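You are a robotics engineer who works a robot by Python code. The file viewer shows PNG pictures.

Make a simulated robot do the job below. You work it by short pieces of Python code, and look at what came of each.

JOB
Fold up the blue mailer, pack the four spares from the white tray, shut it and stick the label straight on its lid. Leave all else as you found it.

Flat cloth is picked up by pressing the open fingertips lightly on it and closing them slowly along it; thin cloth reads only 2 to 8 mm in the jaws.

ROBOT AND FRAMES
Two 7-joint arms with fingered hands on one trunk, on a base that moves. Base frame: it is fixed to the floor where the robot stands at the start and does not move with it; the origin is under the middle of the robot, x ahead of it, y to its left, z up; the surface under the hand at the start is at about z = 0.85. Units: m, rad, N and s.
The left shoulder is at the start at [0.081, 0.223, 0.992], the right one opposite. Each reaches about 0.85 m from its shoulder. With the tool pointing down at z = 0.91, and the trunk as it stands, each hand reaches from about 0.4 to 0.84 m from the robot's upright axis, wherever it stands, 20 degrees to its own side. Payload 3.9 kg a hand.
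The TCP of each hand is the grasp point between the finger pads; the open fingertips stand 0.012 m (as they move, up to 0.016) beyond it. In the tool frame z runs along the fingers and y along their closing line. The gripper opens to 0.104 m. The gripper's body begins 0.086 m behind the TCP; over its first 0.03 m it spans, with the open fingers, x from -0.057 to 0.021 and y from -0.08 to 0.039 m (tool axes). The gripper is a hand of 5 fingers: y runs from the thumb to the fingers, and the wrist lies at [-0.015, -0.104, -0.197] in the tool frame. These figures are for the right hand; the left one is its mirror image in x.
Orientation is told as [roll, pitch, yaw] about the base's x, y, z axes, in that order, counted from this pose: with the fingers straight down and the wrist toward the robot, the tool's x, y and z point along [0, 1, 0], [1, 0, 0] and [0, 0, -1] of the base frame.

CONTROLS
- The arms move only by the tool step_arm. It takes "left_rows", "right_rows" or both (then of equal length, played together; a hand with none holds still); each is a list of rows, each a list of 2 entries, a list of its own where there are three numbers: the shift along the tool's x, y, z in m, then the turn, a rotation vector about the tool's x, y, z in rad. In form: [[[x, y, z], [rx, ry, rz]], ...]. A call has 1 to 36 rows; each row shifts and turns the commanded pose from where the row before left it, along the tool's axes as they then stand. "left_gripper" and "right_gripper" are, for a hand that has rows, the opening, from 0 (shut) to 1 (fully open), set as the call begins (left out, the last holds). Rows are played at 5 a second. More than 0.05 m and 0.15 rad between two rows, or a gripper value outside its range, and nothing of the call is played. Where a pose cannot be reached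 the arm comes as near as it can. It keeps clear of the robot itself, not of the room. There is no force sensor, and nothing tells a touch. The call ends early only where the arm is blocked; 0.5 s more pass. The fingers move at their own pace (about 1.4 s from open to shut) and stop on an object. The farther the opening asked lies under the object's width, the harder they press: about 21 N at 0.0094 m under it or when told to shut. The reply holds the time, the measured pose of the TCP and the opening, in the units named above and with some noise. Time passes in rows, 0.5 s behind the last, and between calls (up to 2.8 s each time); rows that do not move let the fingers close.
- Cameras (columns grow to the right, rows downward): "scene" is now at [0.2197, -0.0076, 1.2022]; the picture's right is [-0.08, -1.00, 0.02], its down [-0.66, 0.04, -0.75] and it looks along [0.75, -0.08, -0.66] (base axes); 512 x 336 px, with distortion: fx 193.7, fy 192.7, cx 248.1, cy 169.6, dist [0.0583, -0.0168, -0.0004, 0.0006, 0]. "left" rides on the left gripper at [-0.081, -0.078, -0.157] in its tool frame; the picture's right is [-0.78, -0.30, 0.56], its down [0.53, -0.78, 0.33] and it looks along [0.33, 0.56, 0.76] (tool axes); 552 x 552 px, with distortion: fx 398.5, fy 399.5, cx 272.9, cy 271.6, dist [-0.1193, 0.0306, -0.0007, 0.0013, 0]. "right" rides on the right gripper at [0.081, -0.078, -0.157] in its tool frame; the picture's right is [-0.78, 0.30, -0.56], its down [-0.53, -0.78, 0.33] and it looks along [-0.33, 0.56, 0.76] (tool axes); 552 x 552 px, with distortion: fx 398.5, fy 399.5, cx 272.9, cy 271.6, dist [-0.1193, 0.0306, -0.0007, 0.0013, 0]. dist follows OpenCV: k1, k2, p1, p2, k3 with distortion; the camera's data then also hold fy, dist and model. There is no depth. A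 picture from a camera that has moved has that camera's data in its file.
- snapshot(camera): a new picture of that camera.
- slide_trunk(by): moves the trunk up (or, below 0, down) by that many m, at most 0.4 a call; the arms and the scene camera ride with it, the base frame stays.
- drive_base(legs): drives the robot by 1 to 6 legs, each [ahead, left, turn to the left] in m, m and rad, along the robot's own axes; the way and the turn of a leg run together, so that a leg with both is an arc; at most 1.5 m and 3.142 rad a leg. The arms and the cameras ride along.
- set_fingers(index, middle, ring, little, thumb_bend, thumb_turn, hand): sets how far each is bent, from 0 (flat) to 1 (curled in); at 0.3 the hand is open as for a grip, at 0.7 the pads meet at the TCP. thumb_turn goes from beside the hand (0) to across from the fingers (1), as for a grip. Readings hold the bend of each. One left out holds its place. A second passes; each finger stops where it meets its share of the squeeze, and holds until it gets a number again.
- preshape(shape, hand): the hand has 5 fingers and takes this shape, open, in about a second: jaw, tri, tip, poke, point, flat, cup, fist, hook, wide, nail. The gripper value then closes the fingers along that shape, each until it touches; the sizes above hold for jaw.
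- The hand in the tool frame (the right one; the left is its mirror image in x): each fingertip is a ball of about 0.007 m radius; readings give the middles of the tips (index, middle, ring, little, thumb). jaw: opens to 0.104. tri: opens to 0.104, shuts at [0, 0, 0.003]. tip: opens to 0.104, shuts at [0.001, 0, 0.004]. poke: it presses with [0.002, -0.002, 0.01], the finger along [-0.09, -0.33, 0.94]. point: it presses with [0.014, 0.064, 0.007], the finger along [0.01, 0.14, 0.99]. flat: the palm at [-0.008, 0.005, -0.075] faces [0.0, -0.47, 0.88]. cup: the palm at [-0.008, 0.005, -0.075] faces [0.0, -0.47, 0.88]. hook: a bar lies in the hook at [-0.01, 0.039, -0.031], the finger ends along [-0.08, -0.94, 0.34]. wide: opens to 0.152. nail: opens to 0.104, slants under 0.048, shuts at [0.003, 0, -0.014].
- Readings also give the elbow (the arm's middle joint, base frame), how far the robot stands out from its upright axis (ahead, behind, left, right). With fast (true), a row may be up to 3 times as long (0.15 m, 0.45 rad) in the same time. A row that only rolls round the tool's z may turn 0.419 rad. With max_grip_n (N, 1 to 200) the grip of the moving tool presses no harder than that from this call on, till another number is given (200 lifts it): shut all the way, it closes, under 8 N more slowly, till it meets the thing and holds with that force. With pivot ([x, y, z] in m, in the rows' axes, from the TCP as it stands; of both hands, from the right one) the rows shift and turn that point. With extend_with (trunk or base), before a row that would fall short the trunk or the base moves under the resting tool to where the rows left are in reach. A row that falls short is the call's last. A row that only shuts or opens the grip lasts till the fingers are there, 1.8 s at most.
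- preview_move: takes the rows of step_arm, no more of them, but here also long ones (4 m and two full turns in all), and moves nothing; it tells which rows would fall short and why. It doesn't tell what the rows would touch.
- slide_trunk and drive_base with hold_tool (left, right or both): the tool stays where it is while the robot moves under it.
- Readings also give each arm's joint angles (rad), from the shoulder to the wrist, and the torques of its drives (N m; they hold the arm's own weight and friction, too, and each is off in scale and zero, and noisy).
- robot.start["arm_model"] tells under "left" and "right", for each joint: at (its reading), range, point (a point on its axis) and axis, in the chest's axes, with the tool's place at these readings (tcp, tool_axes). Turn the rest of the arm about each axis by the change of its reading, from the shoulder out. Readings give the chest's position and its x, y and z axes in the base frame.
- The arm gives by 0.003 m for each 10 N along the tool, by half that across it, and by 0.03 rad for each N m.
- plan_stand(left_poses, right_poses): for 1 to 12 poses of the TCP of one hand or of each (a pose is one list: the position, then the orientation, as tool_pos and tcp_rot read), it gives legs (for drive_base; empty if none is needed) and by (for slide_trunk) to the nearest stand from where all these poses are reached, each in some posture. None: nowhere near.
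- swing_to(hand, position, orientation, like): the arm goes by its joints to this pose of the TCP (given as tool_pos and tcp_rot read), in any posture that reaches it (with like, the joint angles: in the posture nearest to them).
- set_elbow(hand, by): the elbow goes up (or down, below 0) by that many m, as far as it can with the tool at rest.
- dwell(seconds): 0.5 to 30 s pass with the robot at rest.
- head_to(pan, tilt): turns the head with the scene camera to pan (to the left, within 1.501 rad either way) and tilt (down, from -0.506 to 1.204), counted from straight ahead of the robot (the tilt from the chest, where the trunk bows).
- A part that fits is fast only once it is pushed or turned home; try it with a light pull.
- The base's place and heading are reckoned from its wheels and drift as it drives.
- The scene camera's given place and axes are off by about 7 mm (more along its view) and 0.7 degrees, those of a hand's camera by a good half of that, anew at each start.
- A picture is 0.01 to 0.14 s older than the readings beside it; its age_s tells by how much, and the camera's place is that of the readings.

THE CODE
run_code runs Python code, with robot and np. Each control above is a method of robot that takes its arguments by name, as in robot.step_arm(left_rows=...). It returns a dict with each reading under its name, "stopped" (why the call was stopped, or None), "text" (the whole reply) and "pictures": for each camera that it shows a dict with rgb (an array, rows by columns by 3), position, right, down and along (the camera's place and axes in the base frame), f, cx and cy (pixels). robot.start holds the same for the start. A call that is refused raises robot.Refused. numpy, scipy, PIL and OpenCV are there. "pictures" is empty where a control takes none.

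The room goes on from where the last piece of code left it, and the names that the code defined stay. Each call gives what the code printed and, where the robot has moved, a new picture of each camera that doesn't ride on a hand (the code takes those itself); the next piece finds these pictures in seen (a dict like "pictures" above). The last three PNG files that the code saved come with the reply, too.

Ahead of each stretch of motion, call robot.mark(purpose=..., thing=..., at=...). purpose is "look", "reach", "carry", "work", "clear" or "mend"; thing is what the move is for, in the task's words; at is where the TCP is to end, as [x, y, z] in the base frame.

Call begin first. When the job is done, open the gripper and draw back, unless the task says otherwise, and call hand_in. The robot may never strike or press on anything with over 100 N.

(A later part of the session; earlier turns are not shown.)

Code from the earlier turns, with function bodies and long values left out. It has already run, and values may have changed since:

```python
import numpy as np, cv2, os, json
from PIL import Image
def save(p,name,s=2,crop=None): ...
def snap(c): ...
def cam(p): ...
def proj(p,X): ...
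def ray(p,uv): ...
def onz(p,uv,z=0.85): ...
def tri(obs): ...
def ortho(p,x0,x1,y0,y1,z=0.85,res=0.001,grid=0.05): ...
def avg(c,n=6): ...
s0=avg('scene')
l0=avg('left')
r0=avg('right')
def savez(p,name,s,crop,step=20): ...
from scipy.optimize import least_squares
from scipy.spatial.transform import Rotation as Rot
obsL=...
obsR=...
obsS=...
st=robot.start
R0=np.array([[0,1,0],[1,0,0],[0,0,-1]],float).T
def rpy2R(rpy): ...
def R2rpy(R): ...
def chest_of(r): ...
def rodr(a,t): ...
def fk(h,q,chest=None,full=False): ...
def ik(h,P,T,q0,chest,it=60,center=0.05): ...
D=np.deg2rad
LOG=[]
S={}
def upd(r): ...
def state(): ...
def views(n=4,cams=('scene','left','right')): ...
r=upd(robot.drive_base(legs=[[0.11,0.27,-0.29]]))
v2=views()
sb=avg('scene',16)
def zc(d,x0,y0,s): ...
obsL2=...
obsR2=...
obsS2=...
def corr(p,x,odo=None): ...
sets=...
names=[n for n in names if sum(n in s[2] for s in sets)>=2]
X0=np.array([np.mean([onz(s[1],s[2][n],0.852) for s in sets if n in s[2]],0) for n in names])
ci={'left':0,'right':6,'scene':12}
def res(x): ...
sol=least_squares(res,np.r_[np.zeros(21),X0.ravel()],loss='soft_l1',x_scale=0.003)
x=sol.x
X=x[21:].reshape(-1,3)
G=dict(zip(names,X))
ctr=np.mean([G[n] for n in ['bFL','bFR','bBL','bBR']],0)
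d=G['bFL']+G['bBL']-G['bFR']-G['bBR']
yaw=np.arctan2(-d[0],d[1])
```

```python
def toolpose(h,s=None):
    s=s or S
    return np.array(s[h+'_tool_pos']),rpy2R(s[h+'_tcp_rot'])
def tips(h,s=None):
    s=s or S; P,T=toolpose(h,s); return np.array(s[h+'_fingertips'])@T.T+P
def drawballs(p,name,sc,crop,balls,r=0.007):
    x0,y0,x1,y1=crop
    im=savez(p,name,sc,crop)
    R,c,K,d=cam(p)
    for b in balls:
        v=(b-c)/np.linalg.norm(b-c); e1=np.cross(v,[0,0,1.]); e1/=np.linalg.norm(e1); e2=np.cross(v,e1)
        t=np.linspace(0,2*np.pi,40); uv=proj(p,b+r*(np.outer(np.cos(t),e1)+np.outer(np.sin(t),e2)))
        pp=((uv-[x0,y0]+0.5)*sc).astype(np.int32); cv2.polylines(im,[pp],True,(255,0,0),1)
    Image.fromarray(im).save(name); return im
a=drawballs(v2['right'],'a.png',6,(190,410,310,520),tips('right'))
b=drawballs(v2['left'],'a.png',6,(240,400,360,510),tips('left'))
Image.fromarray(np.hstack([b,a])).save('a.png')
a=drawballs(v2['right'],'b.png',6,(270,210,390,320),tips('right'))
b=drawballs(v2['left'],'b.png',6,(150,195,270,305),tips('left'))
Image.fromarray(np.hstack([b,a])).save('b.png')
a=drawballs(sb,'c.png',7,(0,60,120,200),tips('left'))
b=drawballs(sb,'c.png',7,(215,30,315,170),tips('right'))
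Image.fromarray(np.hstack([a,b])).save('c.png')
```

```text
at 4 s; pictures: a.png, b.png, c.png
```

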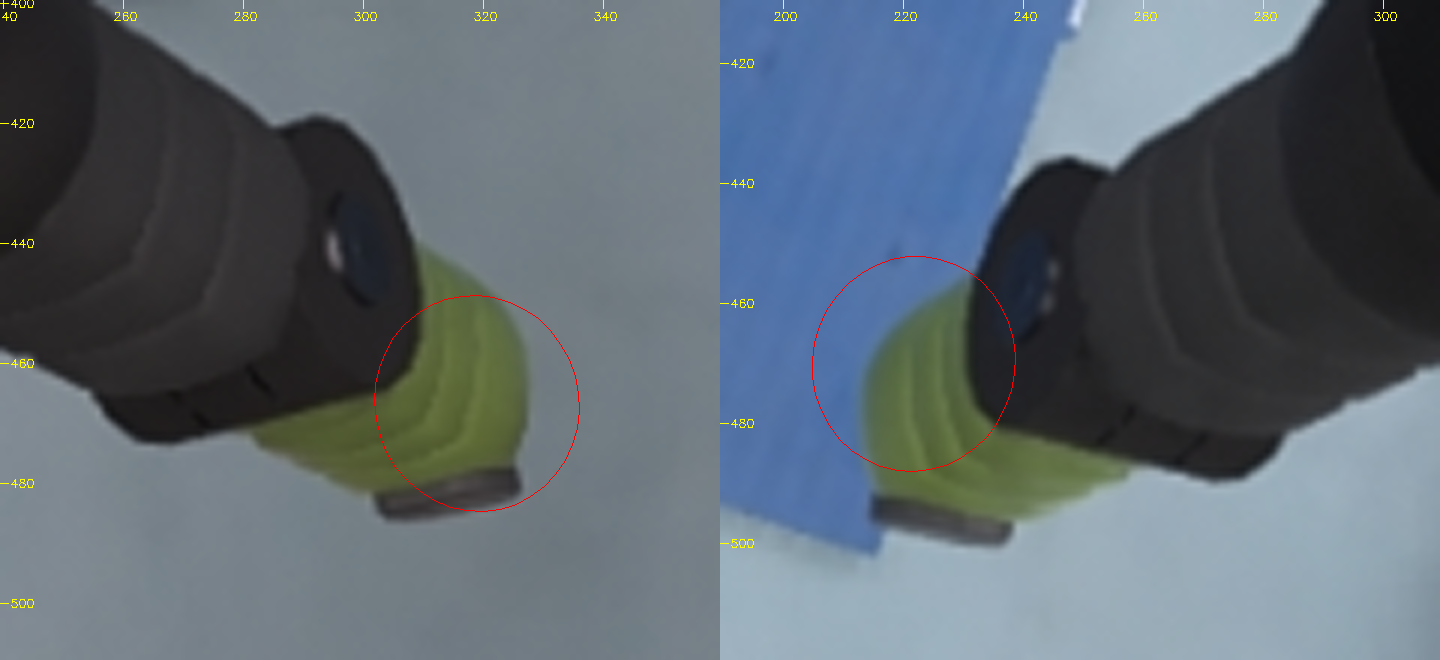

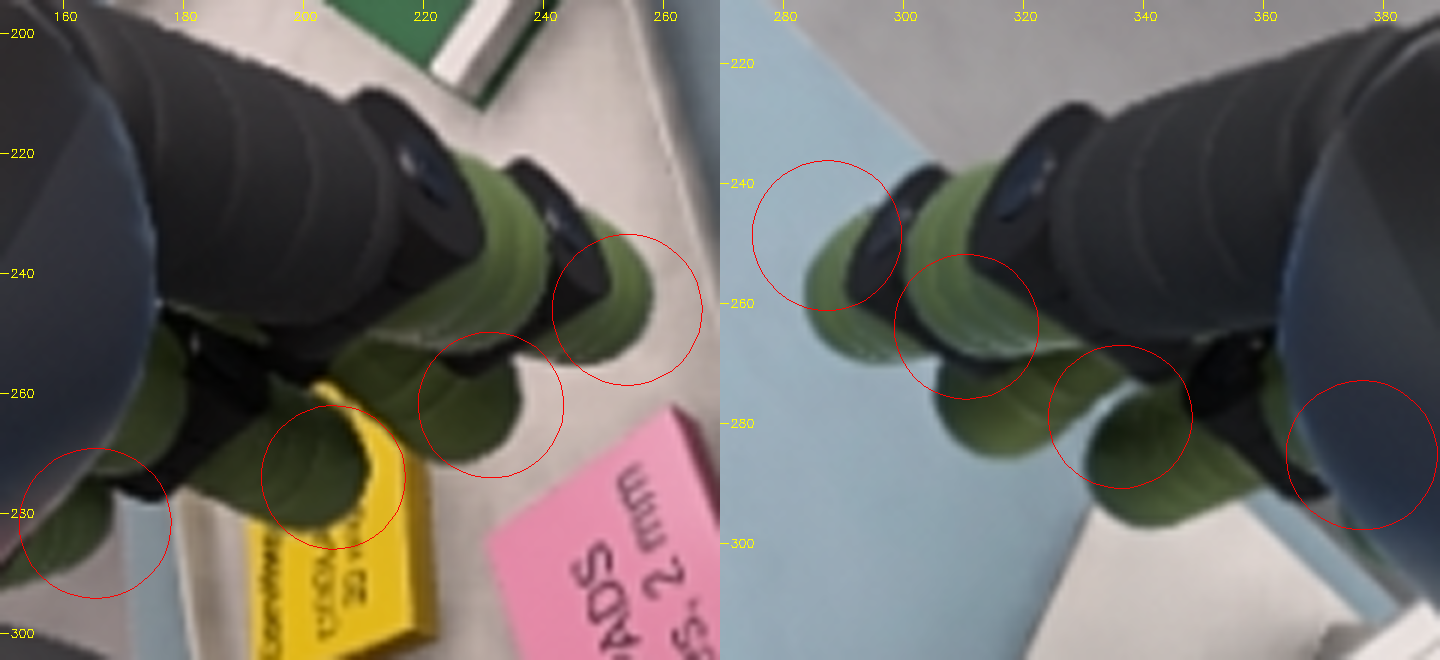

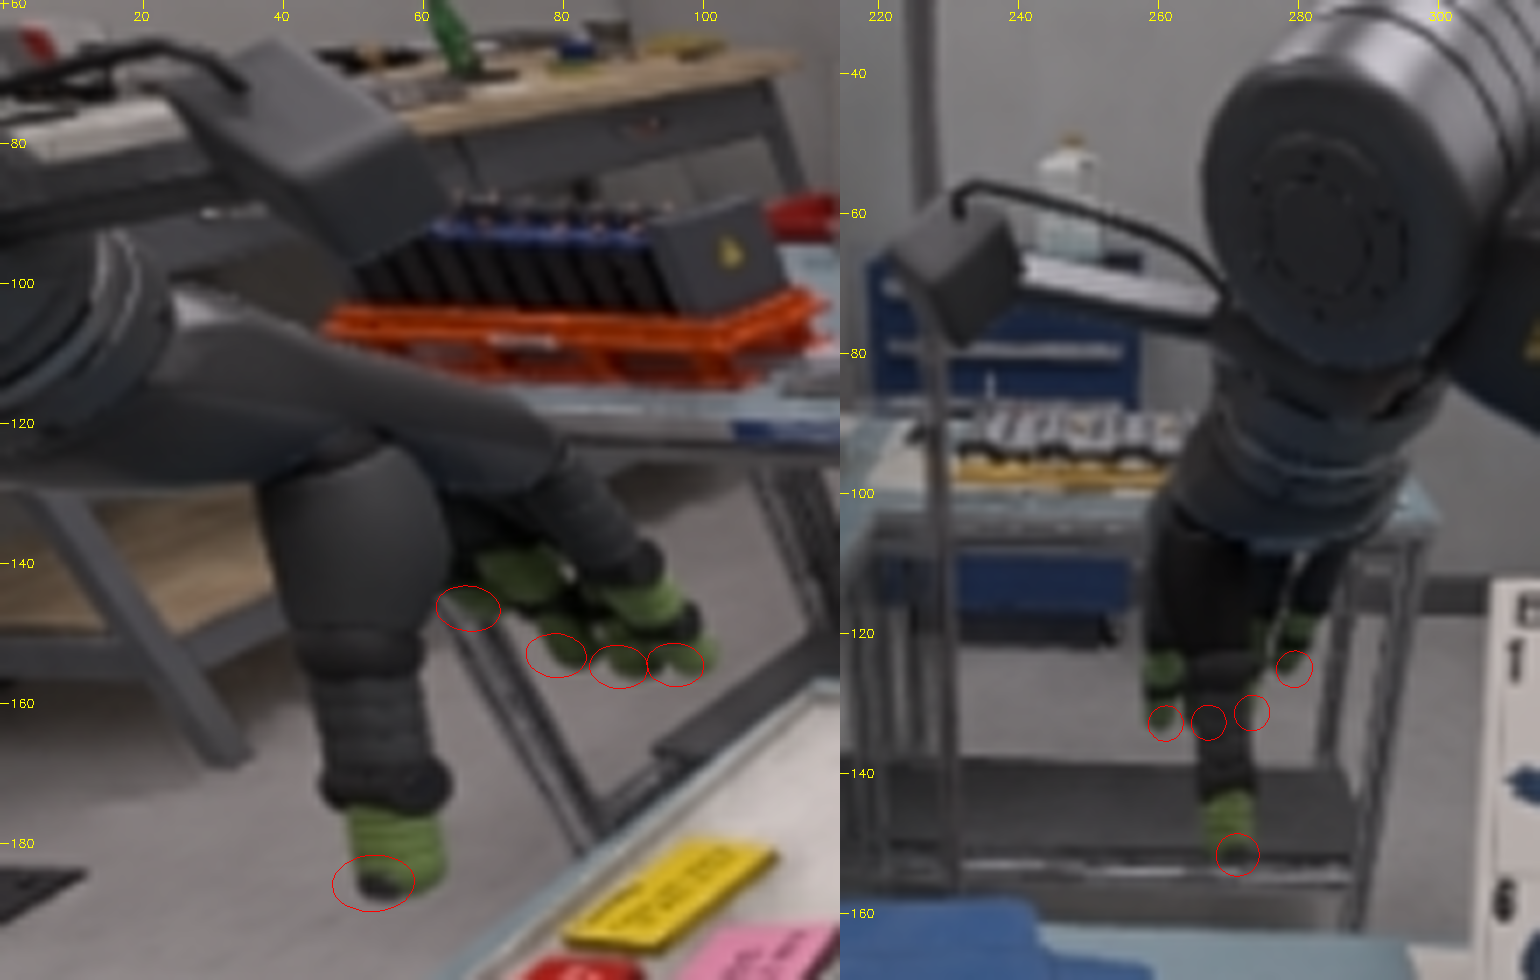

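```python
BOX=dict(o=np.array([0.743,0.1144,0.851]),yaw=D(-16.8))
def Rz(a): return rodr(np.array([0,0,1.]),a)
def Ry(a): return rodr(np.array([0,1.,0]),a)
def Rx(a): return rodr(np.array([1.,0,0]),a)
def b2w(p): return np.asarray(p,float)@Rz(BOX['yaw']).T+BOX['o']
def w2b(p): return (np.asarray(p,float)-BOX['o'])@Rz(BOX['yaw'])
def ori(yaw=0,tilt=0,roll=0): return Rz(BOX['yaw']+D(yaw))@Ry(D(-tilt))@Rx(D(roll))@R0
def pose(p,yaw=0,tilt=0,roll=0,pt=(0,0,0)):
    T=ori(yaw,tilt,roll); return b2w(p)-T@np.array(pt,float),T
CMD={h:toolpose(h) for h in ['left','right']}
def sync(*hs):
    for h in hs: CMD[h]=toolpose(h)
def interp(A,B,f,pt=None):
    rv=Rot.from_matrix(B[1]@A[1].T).as_rotvec(); T=Rot.from_rotvec(rv*f).as_matrix()@A[1]
    if pt is None: return A[0]+(B[0]-A[0])*f,T
    a=A[0]+A[1]@pt; b=B[0]+B[1]@pt
    return a+(b-a)*f-T@pt,T
def dense(start,wps,v=0.04,w=0.12,pt=None):
    out=[];A=start
    for B in wps:
        vv=B[2] if len(B)>2 else v
        n=max(1,int(np.ceil(max(np.linalg.norm(B[0]-A[0])/vv,np.linalg.norm(Rot.from_matrix(B[1]@A[1].T).as_rotvec())/w)-1e-6)))
        out+=[interp(A,B,(i+1)/n,None if pt is None else np.array(pt,float)) for i in range(n)]; A=B[:2]
    return out
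def torows(start,ps):
    rows=[];A=start
    for B in ps:
        rows.append([(A[1].T@(B[0]-A[0])).tolist(),Rot.from_matrix(A[1].T@B[1]).as_rotvec().tolist()]); A=B
    return rows
def play(left=None,right=None,lg=None,rg=None,**kw):
    ps={h:list(p) for h,p in (('left',left),('right',right)) if p}
    n=max(len(p) for p in ps.values())
    for h in ps: ps[h]+= [ps[h][-1]]*(n-len(ps[h]))
    for i in range(0,n,36):
        a=dict(kw)
        for h in ps: a[h+'_rows']=torows(CMD[h],ps[h][i:i+36])
        if i==0 and lg is not None: a['left_gripper']=lg
        if i==0 and rg is not None: a['right_gripper']=rg
        r=upd(robot.step_arm(**a))
        for h in ps: CMD[h]=ps[h][min(i+35,n-1)][:2]
        if r['stopped']: print(r['text']); break
    return r
def go(left=None,right=None,v=0.04,w=0.12,lpt=None,rpt=None,**kw):
    return play(dense(CMD['left'],left,v,w,lpt) if left else None,dense(CMD['right'],right,v,w,rpt) if right else None,**kw)
def err(h):
    P,T=toolpose(h); Z=Rz(BOX['yaw'])
    return np.round((P-CMD[h][0])@Z*1000,1),np.round(np.rad2deg(Rot.from_matrix(T@CMD[h][1].T).as_rotvec()@Z),2)
def rep(*hs):
    for h in hs or ('left','right'):
        print(h,'err',*err(h),'tcp',np.round(w2b(S[h+'_tool_pos'])*1000,1),'w',S[h+'_width'],'bend',S[h+'_bend'])
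        print('   tips',np.round(w2b(tips(h))*1000,1).tolist()); print('   q',S[h+'_joint angles'],'tq',S[h+'_joint torques'])
def mark(purpose,thing,P): robot.mark(purpose=purpose,thing=thing,at=[round(float(a),3) for a in (P[0] if isinstance(P,tuple) else P)])
def chk(h,ps,q0=None,every=1,center=0.15):
    q=np.array(S[h+'_joint angles'] if q0 is None else q0)
    for i,p in enumerate(ps):
        q,e,m,pts=ik(h,p[0],p[1],q,chest_of(S),it=30,center=center)
        if i%every==0 or i==len(ps)-1 or e>0.002: print(i,np.round(q,2),'e %.4f m %.2f'%(e,m),'elbow',np.round(w2b(pts[3]),2),'wrist',np.round(w2b(pts[5]),2))
    return q
qflip=np.array(S['right_joint angles'])+[0,0,0,0,np.pi,0,np.pi]; qflip[5]*=-1
print(fk('right',qflip,chest_of(S))[0],S['right_tool_pos'])
for yw,tl in [(0,30),(20,30),(0,20),(20,20)]:
    print(yw,tl); chk('right',[pose([-0.17,-0.06,0.10],yw,tl,pt=(0,-0.03,0)),pose([-0.16,-0.06,0.007],yw,tl,pt=(0,-0.03,0)),pose([-0.05,-0.06,0.05],yw,tl,pt=(0,-0.03,0))],qflip)
chk('left',[pose([0.015,0.05,0.01],-90)])
```

```text
[ 0.69016441 -0.01328524  1.12915087] [0.6929, -0.0122, 1.1261]
0 30
0 [ 1.78  0.38 -1.74  2.28  0.45 -1.79  1.85] e 0.0000 m 0.22 elbow [-0.26 -0.36  0.28] wrist [-0.33 -0.07  0.23]
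1 [ 1.45  0.4  -1.77  2.18  0.1  -1.75  1.77] e 0.0000 m 0.25 elbow [-0.27 -0.37  0.18] wrist [-0.32 -0.07  0.14]
2 [ 1.47  0.41 -1.56  1.87  0.21 -1.46  1.54] e 0.0000 m 0.55 elbow [-0.27 -0.37  0.19] wrist [-0.21 -0.07  0.18]
20 30
0 [ 1.57  0.61 -1.55  2.34  0.33 -1.41  1.46] e 0.0000 m 0.17 elbow [-0.29 -0.43  0.23] wrist [-0.32 -0.13  0.23]
1 [ 1.26  0.61 -1.56  2.24  0.02 -1.3   1.42] e 0.0000 m 0.27 elbow [-0.31 -0.43  0.14] wrist [-0.31 -0.13  0.14]
2 [ 1.36  0.56 -1.41  1.9   0.26 -1.05  1.23] e 0.0000 m 0.61 elbow [-0.29 -0.42  0.17] wrist [-0.2  -0.13  0.18]
0 20
0 [ 1.84  0.41 -1.7   2.21  0.69 -1.67  1.8 ] e 0.0000 m 0.31 elbow [-0.26 -0.37  0.3 ] wrist [-0.31 -0.07  0.26]
1 [ 1.57  0.41 -1.77  2.14  0.38 -1.64  1.79] e 0.0000 m 0.37 elbow [-0.26 -0.37  0.22] wrist [-0.3  -0.07  0.17]
2 [ 1.59  0.4  -1.6   1.79  0.49 -1.4   1.51] e 0.0000 m 0.61 elbow [-0.26 -0.37  0.23] wrist [-0.19 -0.07  0.21]
20 20
0 [ 1.66  0.58 -1.53  2.25  0.61 -1.38  1.41] e 0.0000 m 0.26 elbow [-0.28 -0.42  0.25] wrist [-0.29 -0.12  0.26]
1 [ 1.38  0.58 -1.57  2.18  0.31 -1.3   1.38] e 0.0000 m 0.33 elbow [-0.3  -0.42  0.17] wrist [-0.28 -0.12  0.17]
2 [ 1.47  0.51 -1.45  1.81  0.54 -1.09  1.13] e 0.0000 m 0.70 elbow [-0.28 -0.4   0.19] wrist [-0.17 -0.12  0.21]
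0 [ 1.36  0.23 -0.87  0.76  1.5  -1.5  -1.17] e 0.0000 m 0.51 elbow [-0.26  0.25  0.17] wrist [0.03 0.15 0.21]
at 4 s; pictures: none, as the robot has not moved
```

```python
q0=np.array(S['right_joint angles'])
for P,yw,tl in [([-0.17,-0.06,0.15],15,30),([-0.17,-0.06,0.18],30,45),([-0.15,-0.06,0.15],30,30),([-0.12,-0.06,0.16],40,45)]:
    tg=pose(P,yw,tl,pt=(0,-0.03,0)); q1,e,m,_=ik('right',*tg,qflip,chest_of(S),center=0.15)
    a=fk('right',q0,chest_of(S))[0]; b=tg[0]; u=(b-a)/np.linalg.norm(b-a); out=[];dv=[]
    for f in np.linspace(0,1,9):
        p,T=fk('right',q0+(q1-q0)*f,chest_of(S)); s=np.clip((p-a)@u,0,np.linalg.norm(b-a)); dv.append(np.linalg.norm(p-a-s*u)); out.append(np.round(w2b(p),2).tolist())
    print(np.round(q1,2),e,max(dv),out)
print(w2b(S['left_tool_pos']))
```

```text
[ 1.77  0.56 -1.54  2.33  0.52 -1.52  1.54] 3.8226843484824814e-16 0.2914435034871894 [[-0.01, -0.14, 0.28], [-0.06, -0.01, 0.28], [-0.12, 0.08, 0.33], [-0.15, 0.11, 0.39], [-0.14, 0.1, 0.43], [-0.11, 0.07, 0.41], [-0.09, 0.04, 0.35], [-0.1, 0.0, 0.25], [-0.14, -0.05, 0.16]]
[ 1.49  0.74 -1.32  2.43  0.24 -1.19  1.31] 3.0224192539629897e-16 0.23180040510896188 [[-0.01, -0.14, 0.28], [-0.05, -0.03, 0.27], [-0.11, 0.05, 0.31], [-0.15, 0.08, 0.36], [-0.15, 0.07, 0.4], [-0.14, 0.04, 0.4], [-0.12, 0.01, 0.36], [-0.12, -0.02, 0.29], [-0.15, -0.05, 0.2]]
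[ 1.58  0.68 -1.35  2.26  0.57 -1.17  1.18] 5.222398126224529e-16 0.26193249202842067 [[-0.01, -0.14, 0.28], [-0.05, -0.02, 0.28], [-0.11, 0.05, 0.32], [-0.14, 0.08, 0.38], [-0.13, 0.07, 0.42], [-0.1, 0.04, 0.41], [-0.07, 0.02, 0.35], [-0.08, -0.01, 0.26], [-0.13, -0.05, 0.16]]
[ 1.37  0.8  -1.24  2.22  0.34 -0.75  1.1 ] 5.230351670778119e-16 0.2019576623692742 [[-0.01, -0.14, 0.28], [-0.05, -0.04, 0.26], [-0.09, 0.03, 0.29], [-0.12, 0.05, 0.33], [-0.12, 0.05, 0.37], [-0.1, 0.03, 0.37], [-0.08, -0.0, 0.33], [-0.08, -0.03, 0.26], [-0.1, -0.05, 0.18]]
[-0.09437297  0.26587071  0.2646    ]
at 4 s; pictures: none, as the robot has not moved
```

```python
tg=pose([-0.125,-0.07,0.15],42,45,pt=(0,-0.03,0)); q1,e,m,_=ik('right',*tg,qflip,chest_of(S),center=0.15)
mark('reach','front wall of the blue mailer',tg)
try:
    r=upd(robot.swing_to(hand='right',position=tg[0].tolist(),orientation=R2rpy(tg[1]).tolist(),like=q1.tolist()))
    CMD['right']=tg
    rep('right'); print(S['time'],S['chest position'])
except robot.Refused as ex: print('refused',ex)
```

```text
right err [-0.5  0.1  0.5] [ 0.04 -0.16 -0.01] tcp [-109.8  -55.7  171.7] w 0.1036 bend [0.3, 0.3, 0.3, 0.3, 0.3, 0.97]
   tips [[-82.0, -21.9, 210.8], [-68.7, -33.7, 211.5], [-60.0, -49.0, 213.6], [-60.7, -69.8, 225.1], [-139.9, -82.9, 127.9]]
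   q [1.316, 0.843, -1.216, 2.231, 0.36, -0.684, 1.049] tq [11.57, 2.67, 7.44, 0.37, -0.86, 0.56, -0.37]
9.1 [0.1525, 0.2545, 1.1063]
at 9 s; pictures: scene
```

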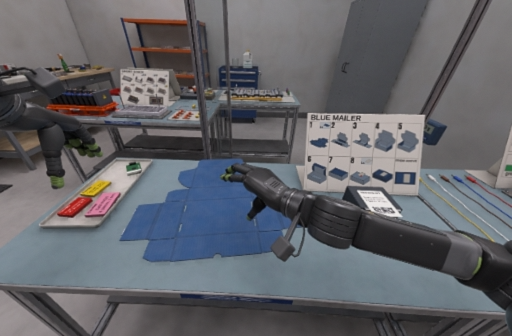

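```python
v3=views()
sb=avg('scene',16)
savez(sb,'a.png',10,(300,105,430,200),step=0)
r=upd(robot.preshape(shape='nail',hand='right')); print(S['right_fingertips'],S['right_width'],S['right_bend'])
v4=views()
save(v4['right'],'b.png',2); save(v4['left'],'c.png',2)
```

```text
[[0.0009, 0.0585, 0.0025], [-0.0082, -0.0032, -0.0467], [-0.0257, -0.0071, -0.0517], [-0.0375, -0.0101, -0.0567], [0.0, -0.0597, 0.0021]] 0.1036 [0.31, 0.92, 0.93, 0.93, 0.3, 0.97]
at 10 s; pictures: scene, a.png, b.png, c.png
```

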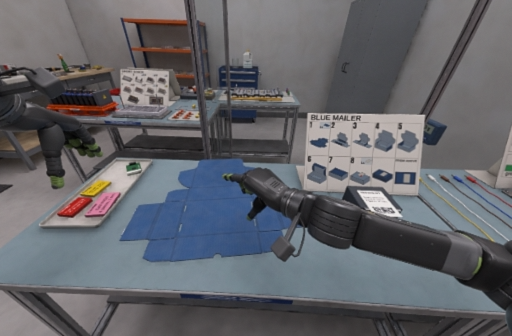

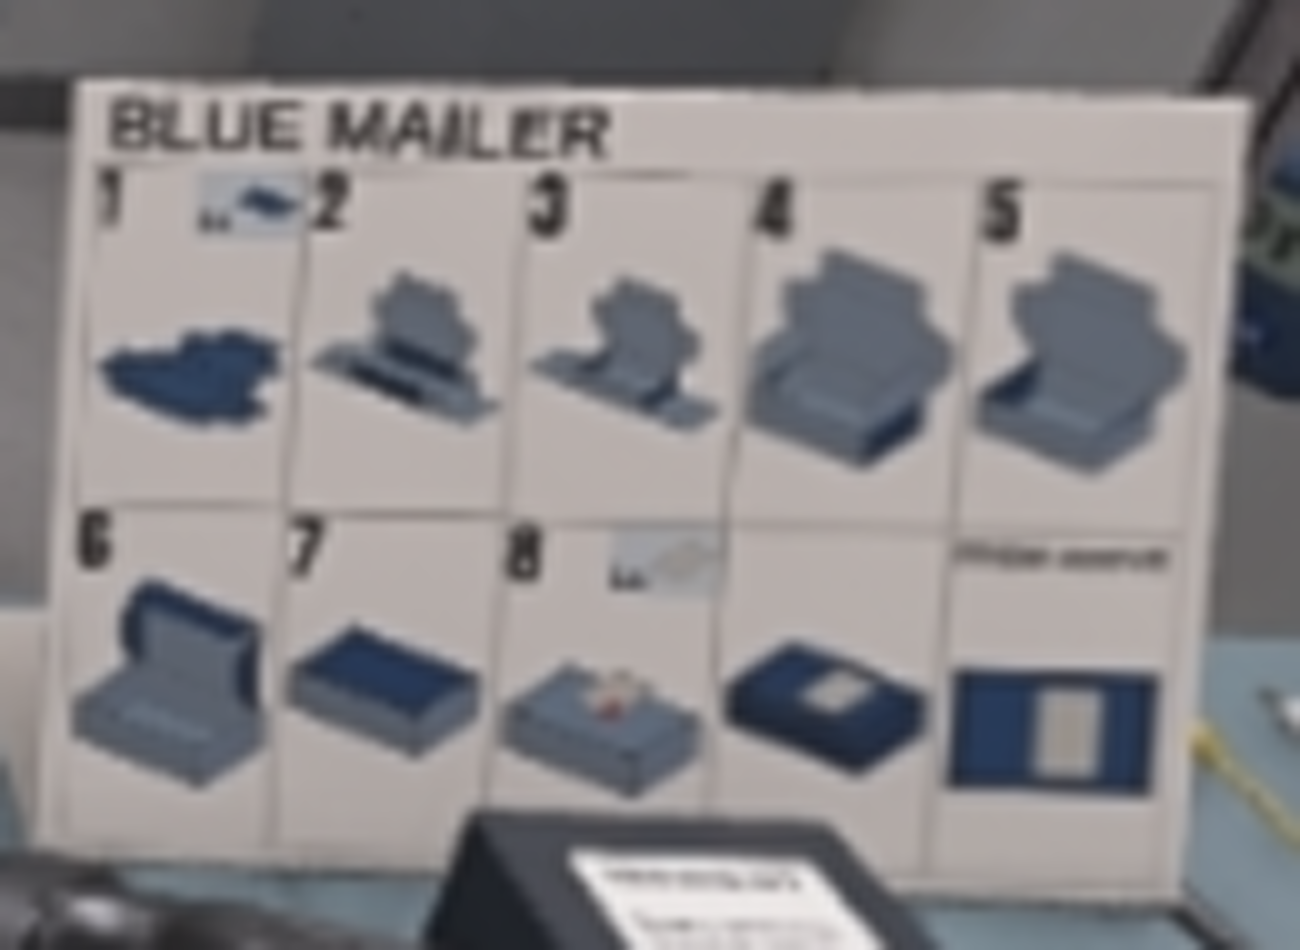

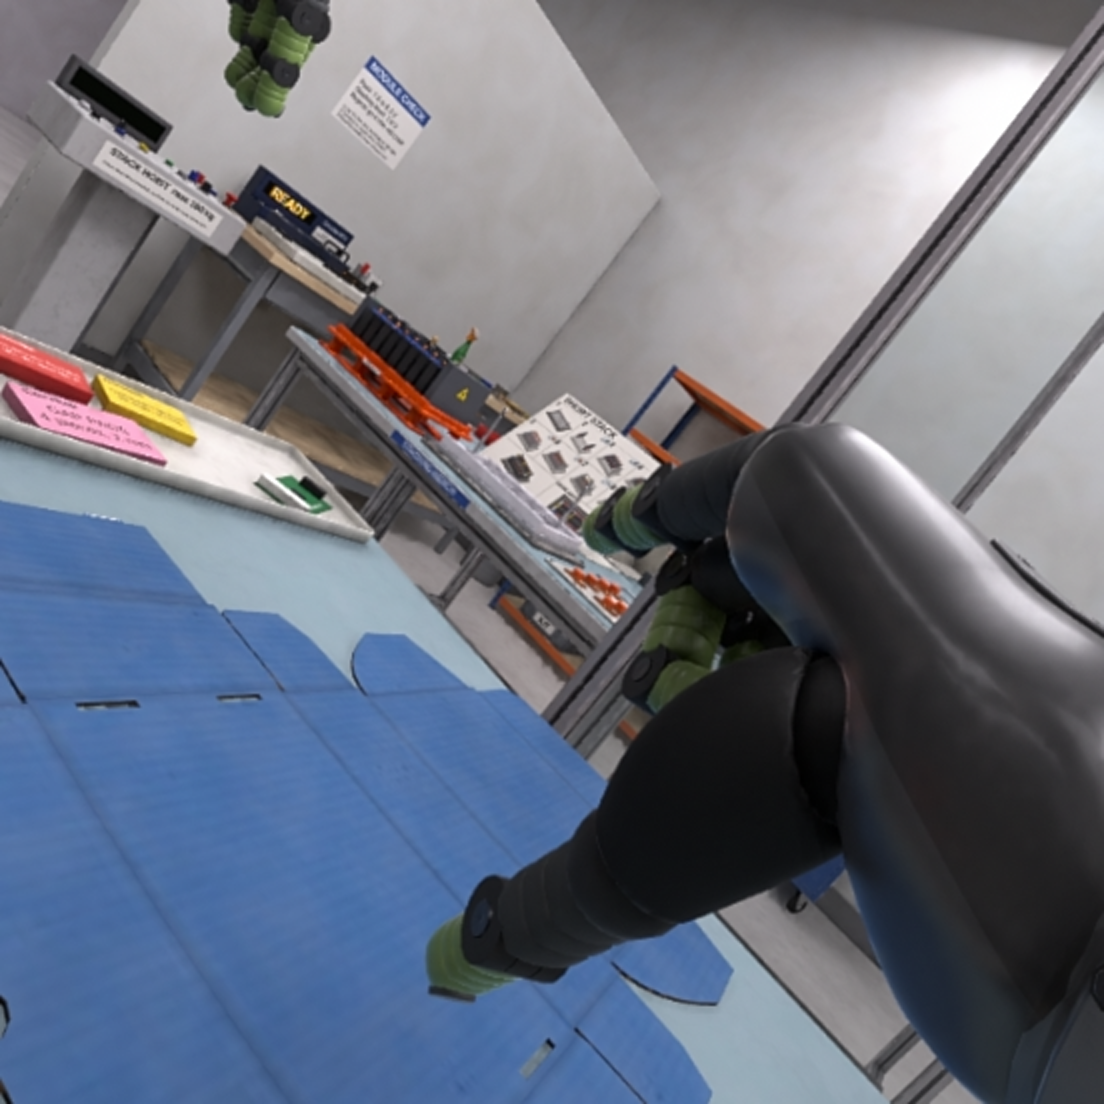

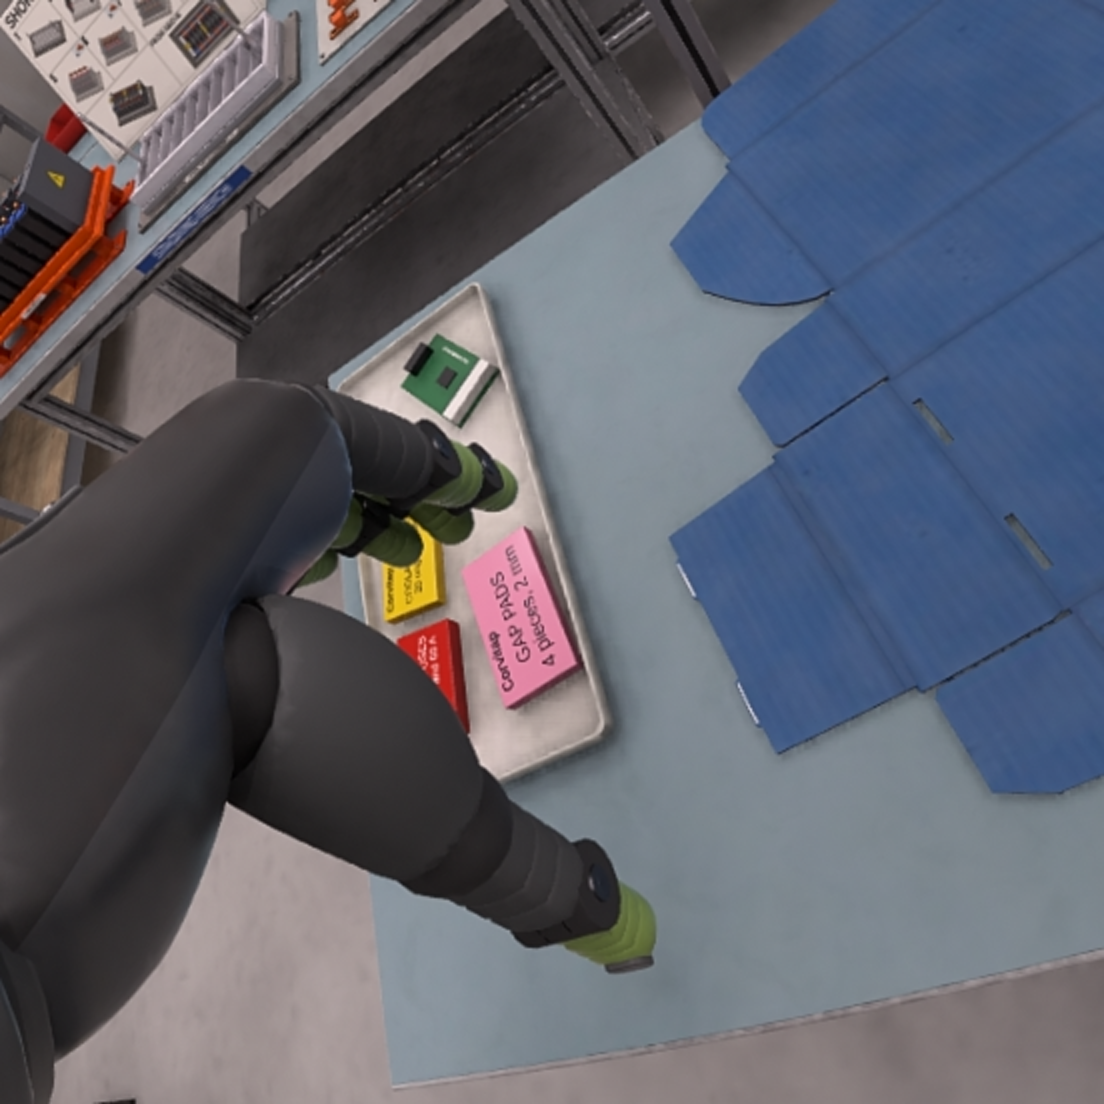

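```python
L1=pose([0.015,0.052,0.035],-95)
R1=pose([-0.175,-0.06,0.035],0,20,pt=(0,-0.03,-0.005))
mark('reach','blue mailer',R1)
Lm=pose([-0.02,0.13,0.13],-55)
go([Lm,L1],[R1],rg=0.42); rep()
v5=views()
save(v5['right'],'b.png',2); save(v5['left'],'c.png',2); savez(v5['scene'],'a.png',4,(80,80,400,320))
print(S['right_fingertips'])
```

```text
left err [-0.9 -3.1  1.3] [-0.11  0.07 -0.04] tcp [14.1 48.9 36.3] w 0.1038 bend [0.3, 0.3, 0.3, 0.3, 0.3, 0.97]
   tips [[3.1, -8.6, 33.2], [20.3, -11.2, 32.5], [37.2, -13.7, 36.6], [51.9, -11.6, 55.2], [19.7, 107.7, 33.9]]
   q [1.405, 0.204, -0.805, 0.728, 1.475, -1.606, -1.236] tq [15.09, 0.86, 4.92, 4.32, 0.91, 0.13, 0.11]
right err [ 0.6  0.1 -0.5] [ 0.22 -0.05  0.09] tcp [-144.5  -59.9   40.1] w 0.0446 bend [0.62, 0.93, 0.95, 0.96, 0.4, 1.0]
   tips [[-122.0, -59.4, 63.6], [-163.8, -68.9, 83.3], [-170.0, -85.2, 88.7], [-172.3, -97.6, 95.6], [-178.0, -58.9, 44.5]]
   q [1.189, 0.389, -1.333, 2.204, 0.183, -1.834, 1.395] tq [11.93, -0.33, 6.27, 1.18, -1.24, 0.22, -0.27]
[[0.0006, 0.0292, -0.0144], [-0.0088, -0.0034, -0.0473], [-0.0251, -0.0074, -0.0545], [-0.0374, -0.0071, -0.0618], [0.0011, -0.03, -0.0156]]
at 14 s; pictures: scene, b.png, c.png, a.png
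```

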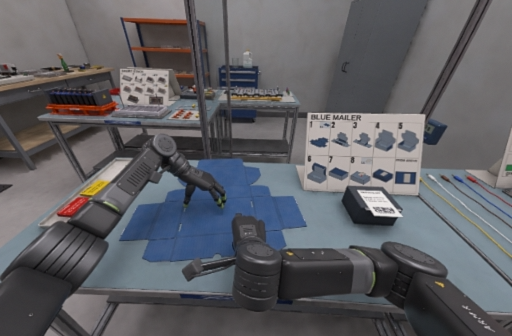

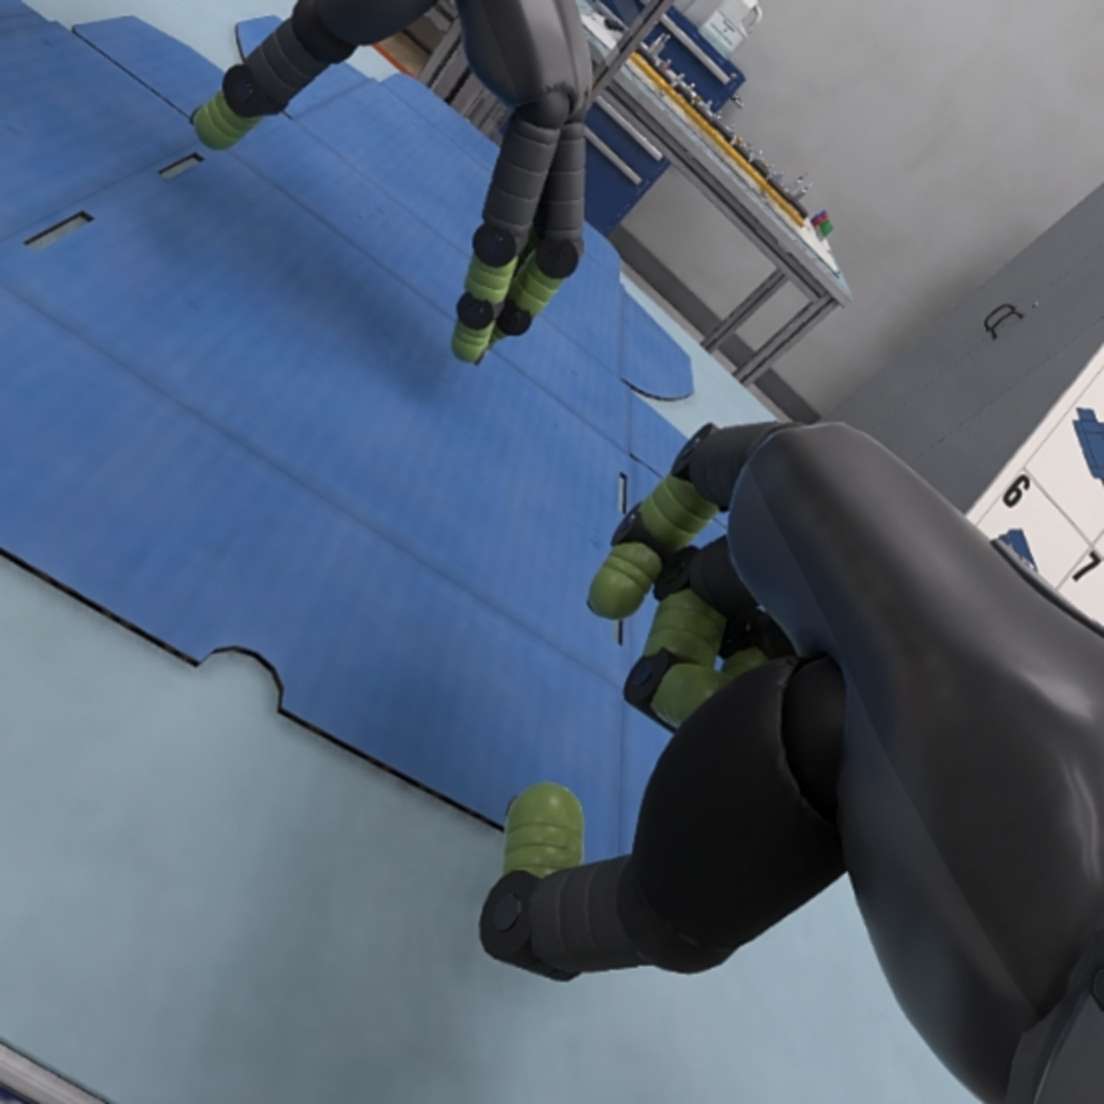

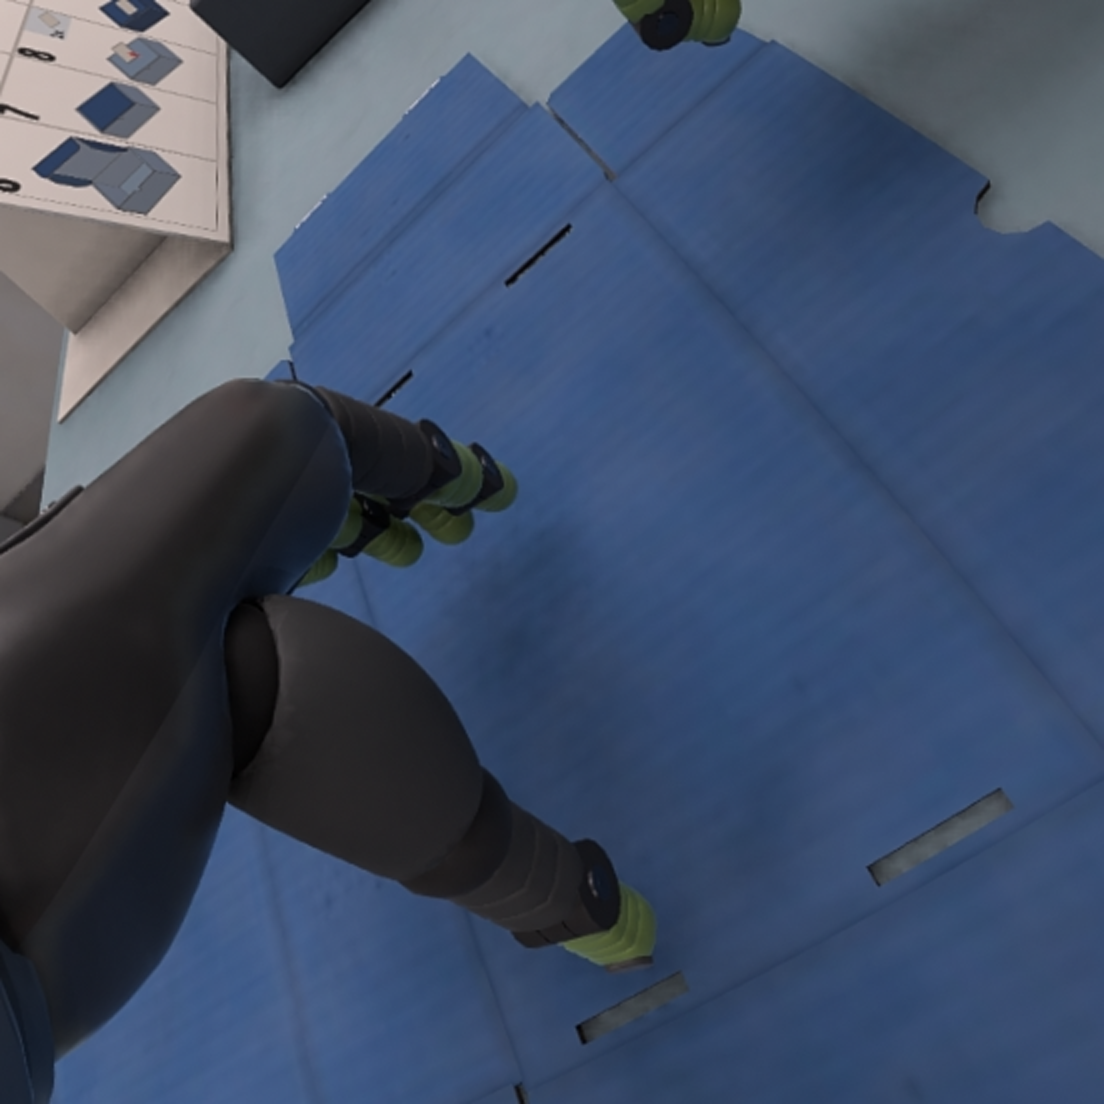

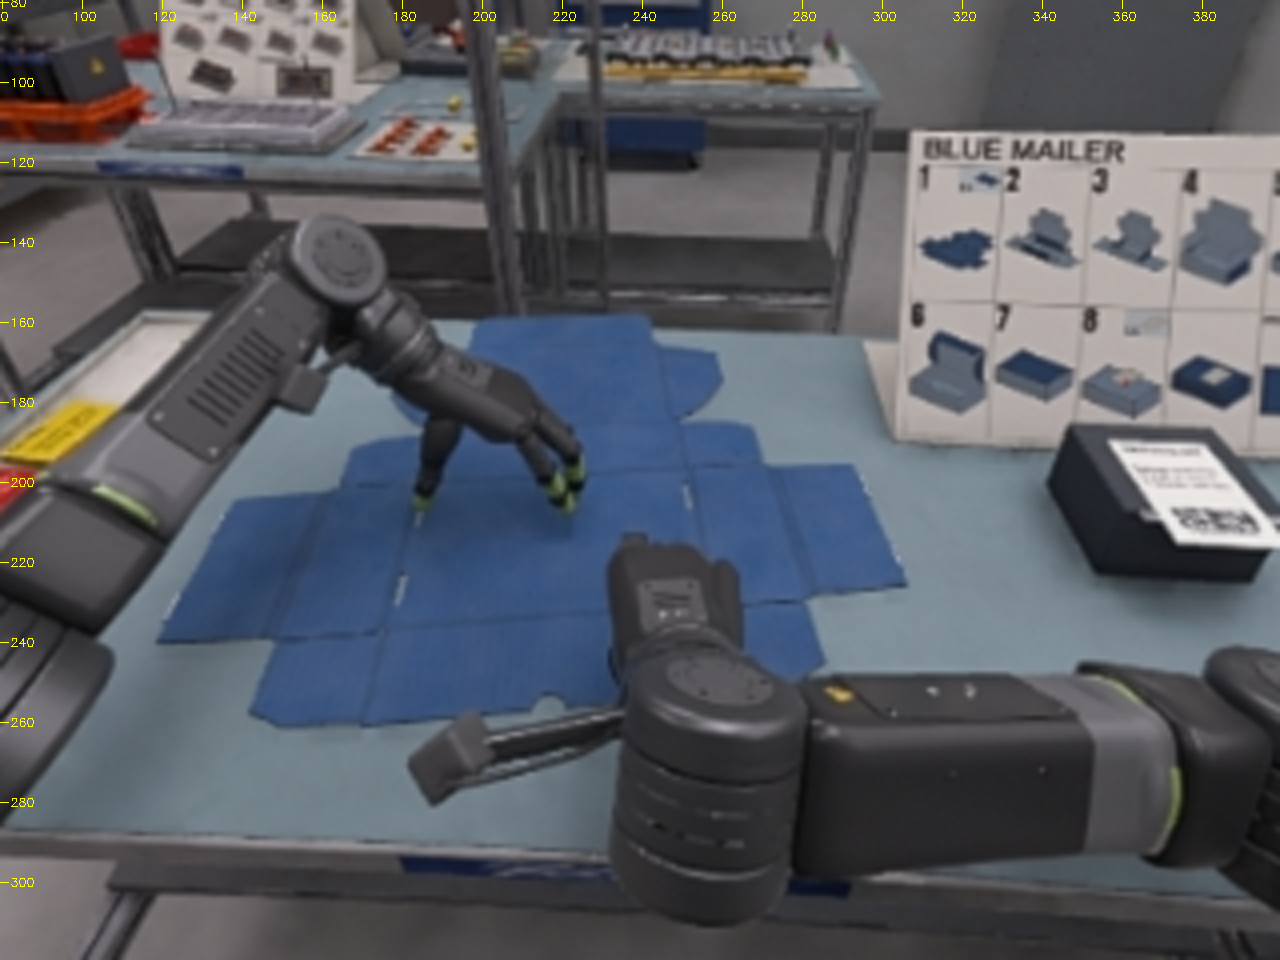

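```python
a=savez(v5['left'],'a.png',3,(120,0,552,280))
savez(v5['right'],'b.png',3,(0,0,360,500))
a=savez(v5['left'],'c.png',8,(290,0,400,40),10); b=savez(v5['left'],'c.png',3.4,(250,375,510,552)); c=savez(v5['right'],'c.png',6,(80,300,226,380),10)
def stack(ims,ax=0):
    m=max(i.shape[1-ax] for i in ims)
    return np.concatenate([np.pad(i,((0,0),(0,m-i.shape[1]),(0,0)) if ax==0 else ((0,m-i.shape[0]),(0,0),(0,0))) for i in ims],ax)
Image.fromarray(stack([a,b,c])).save('c.png')
```

```text
at 14 s; pictures: a.png, b.png, c.png
```

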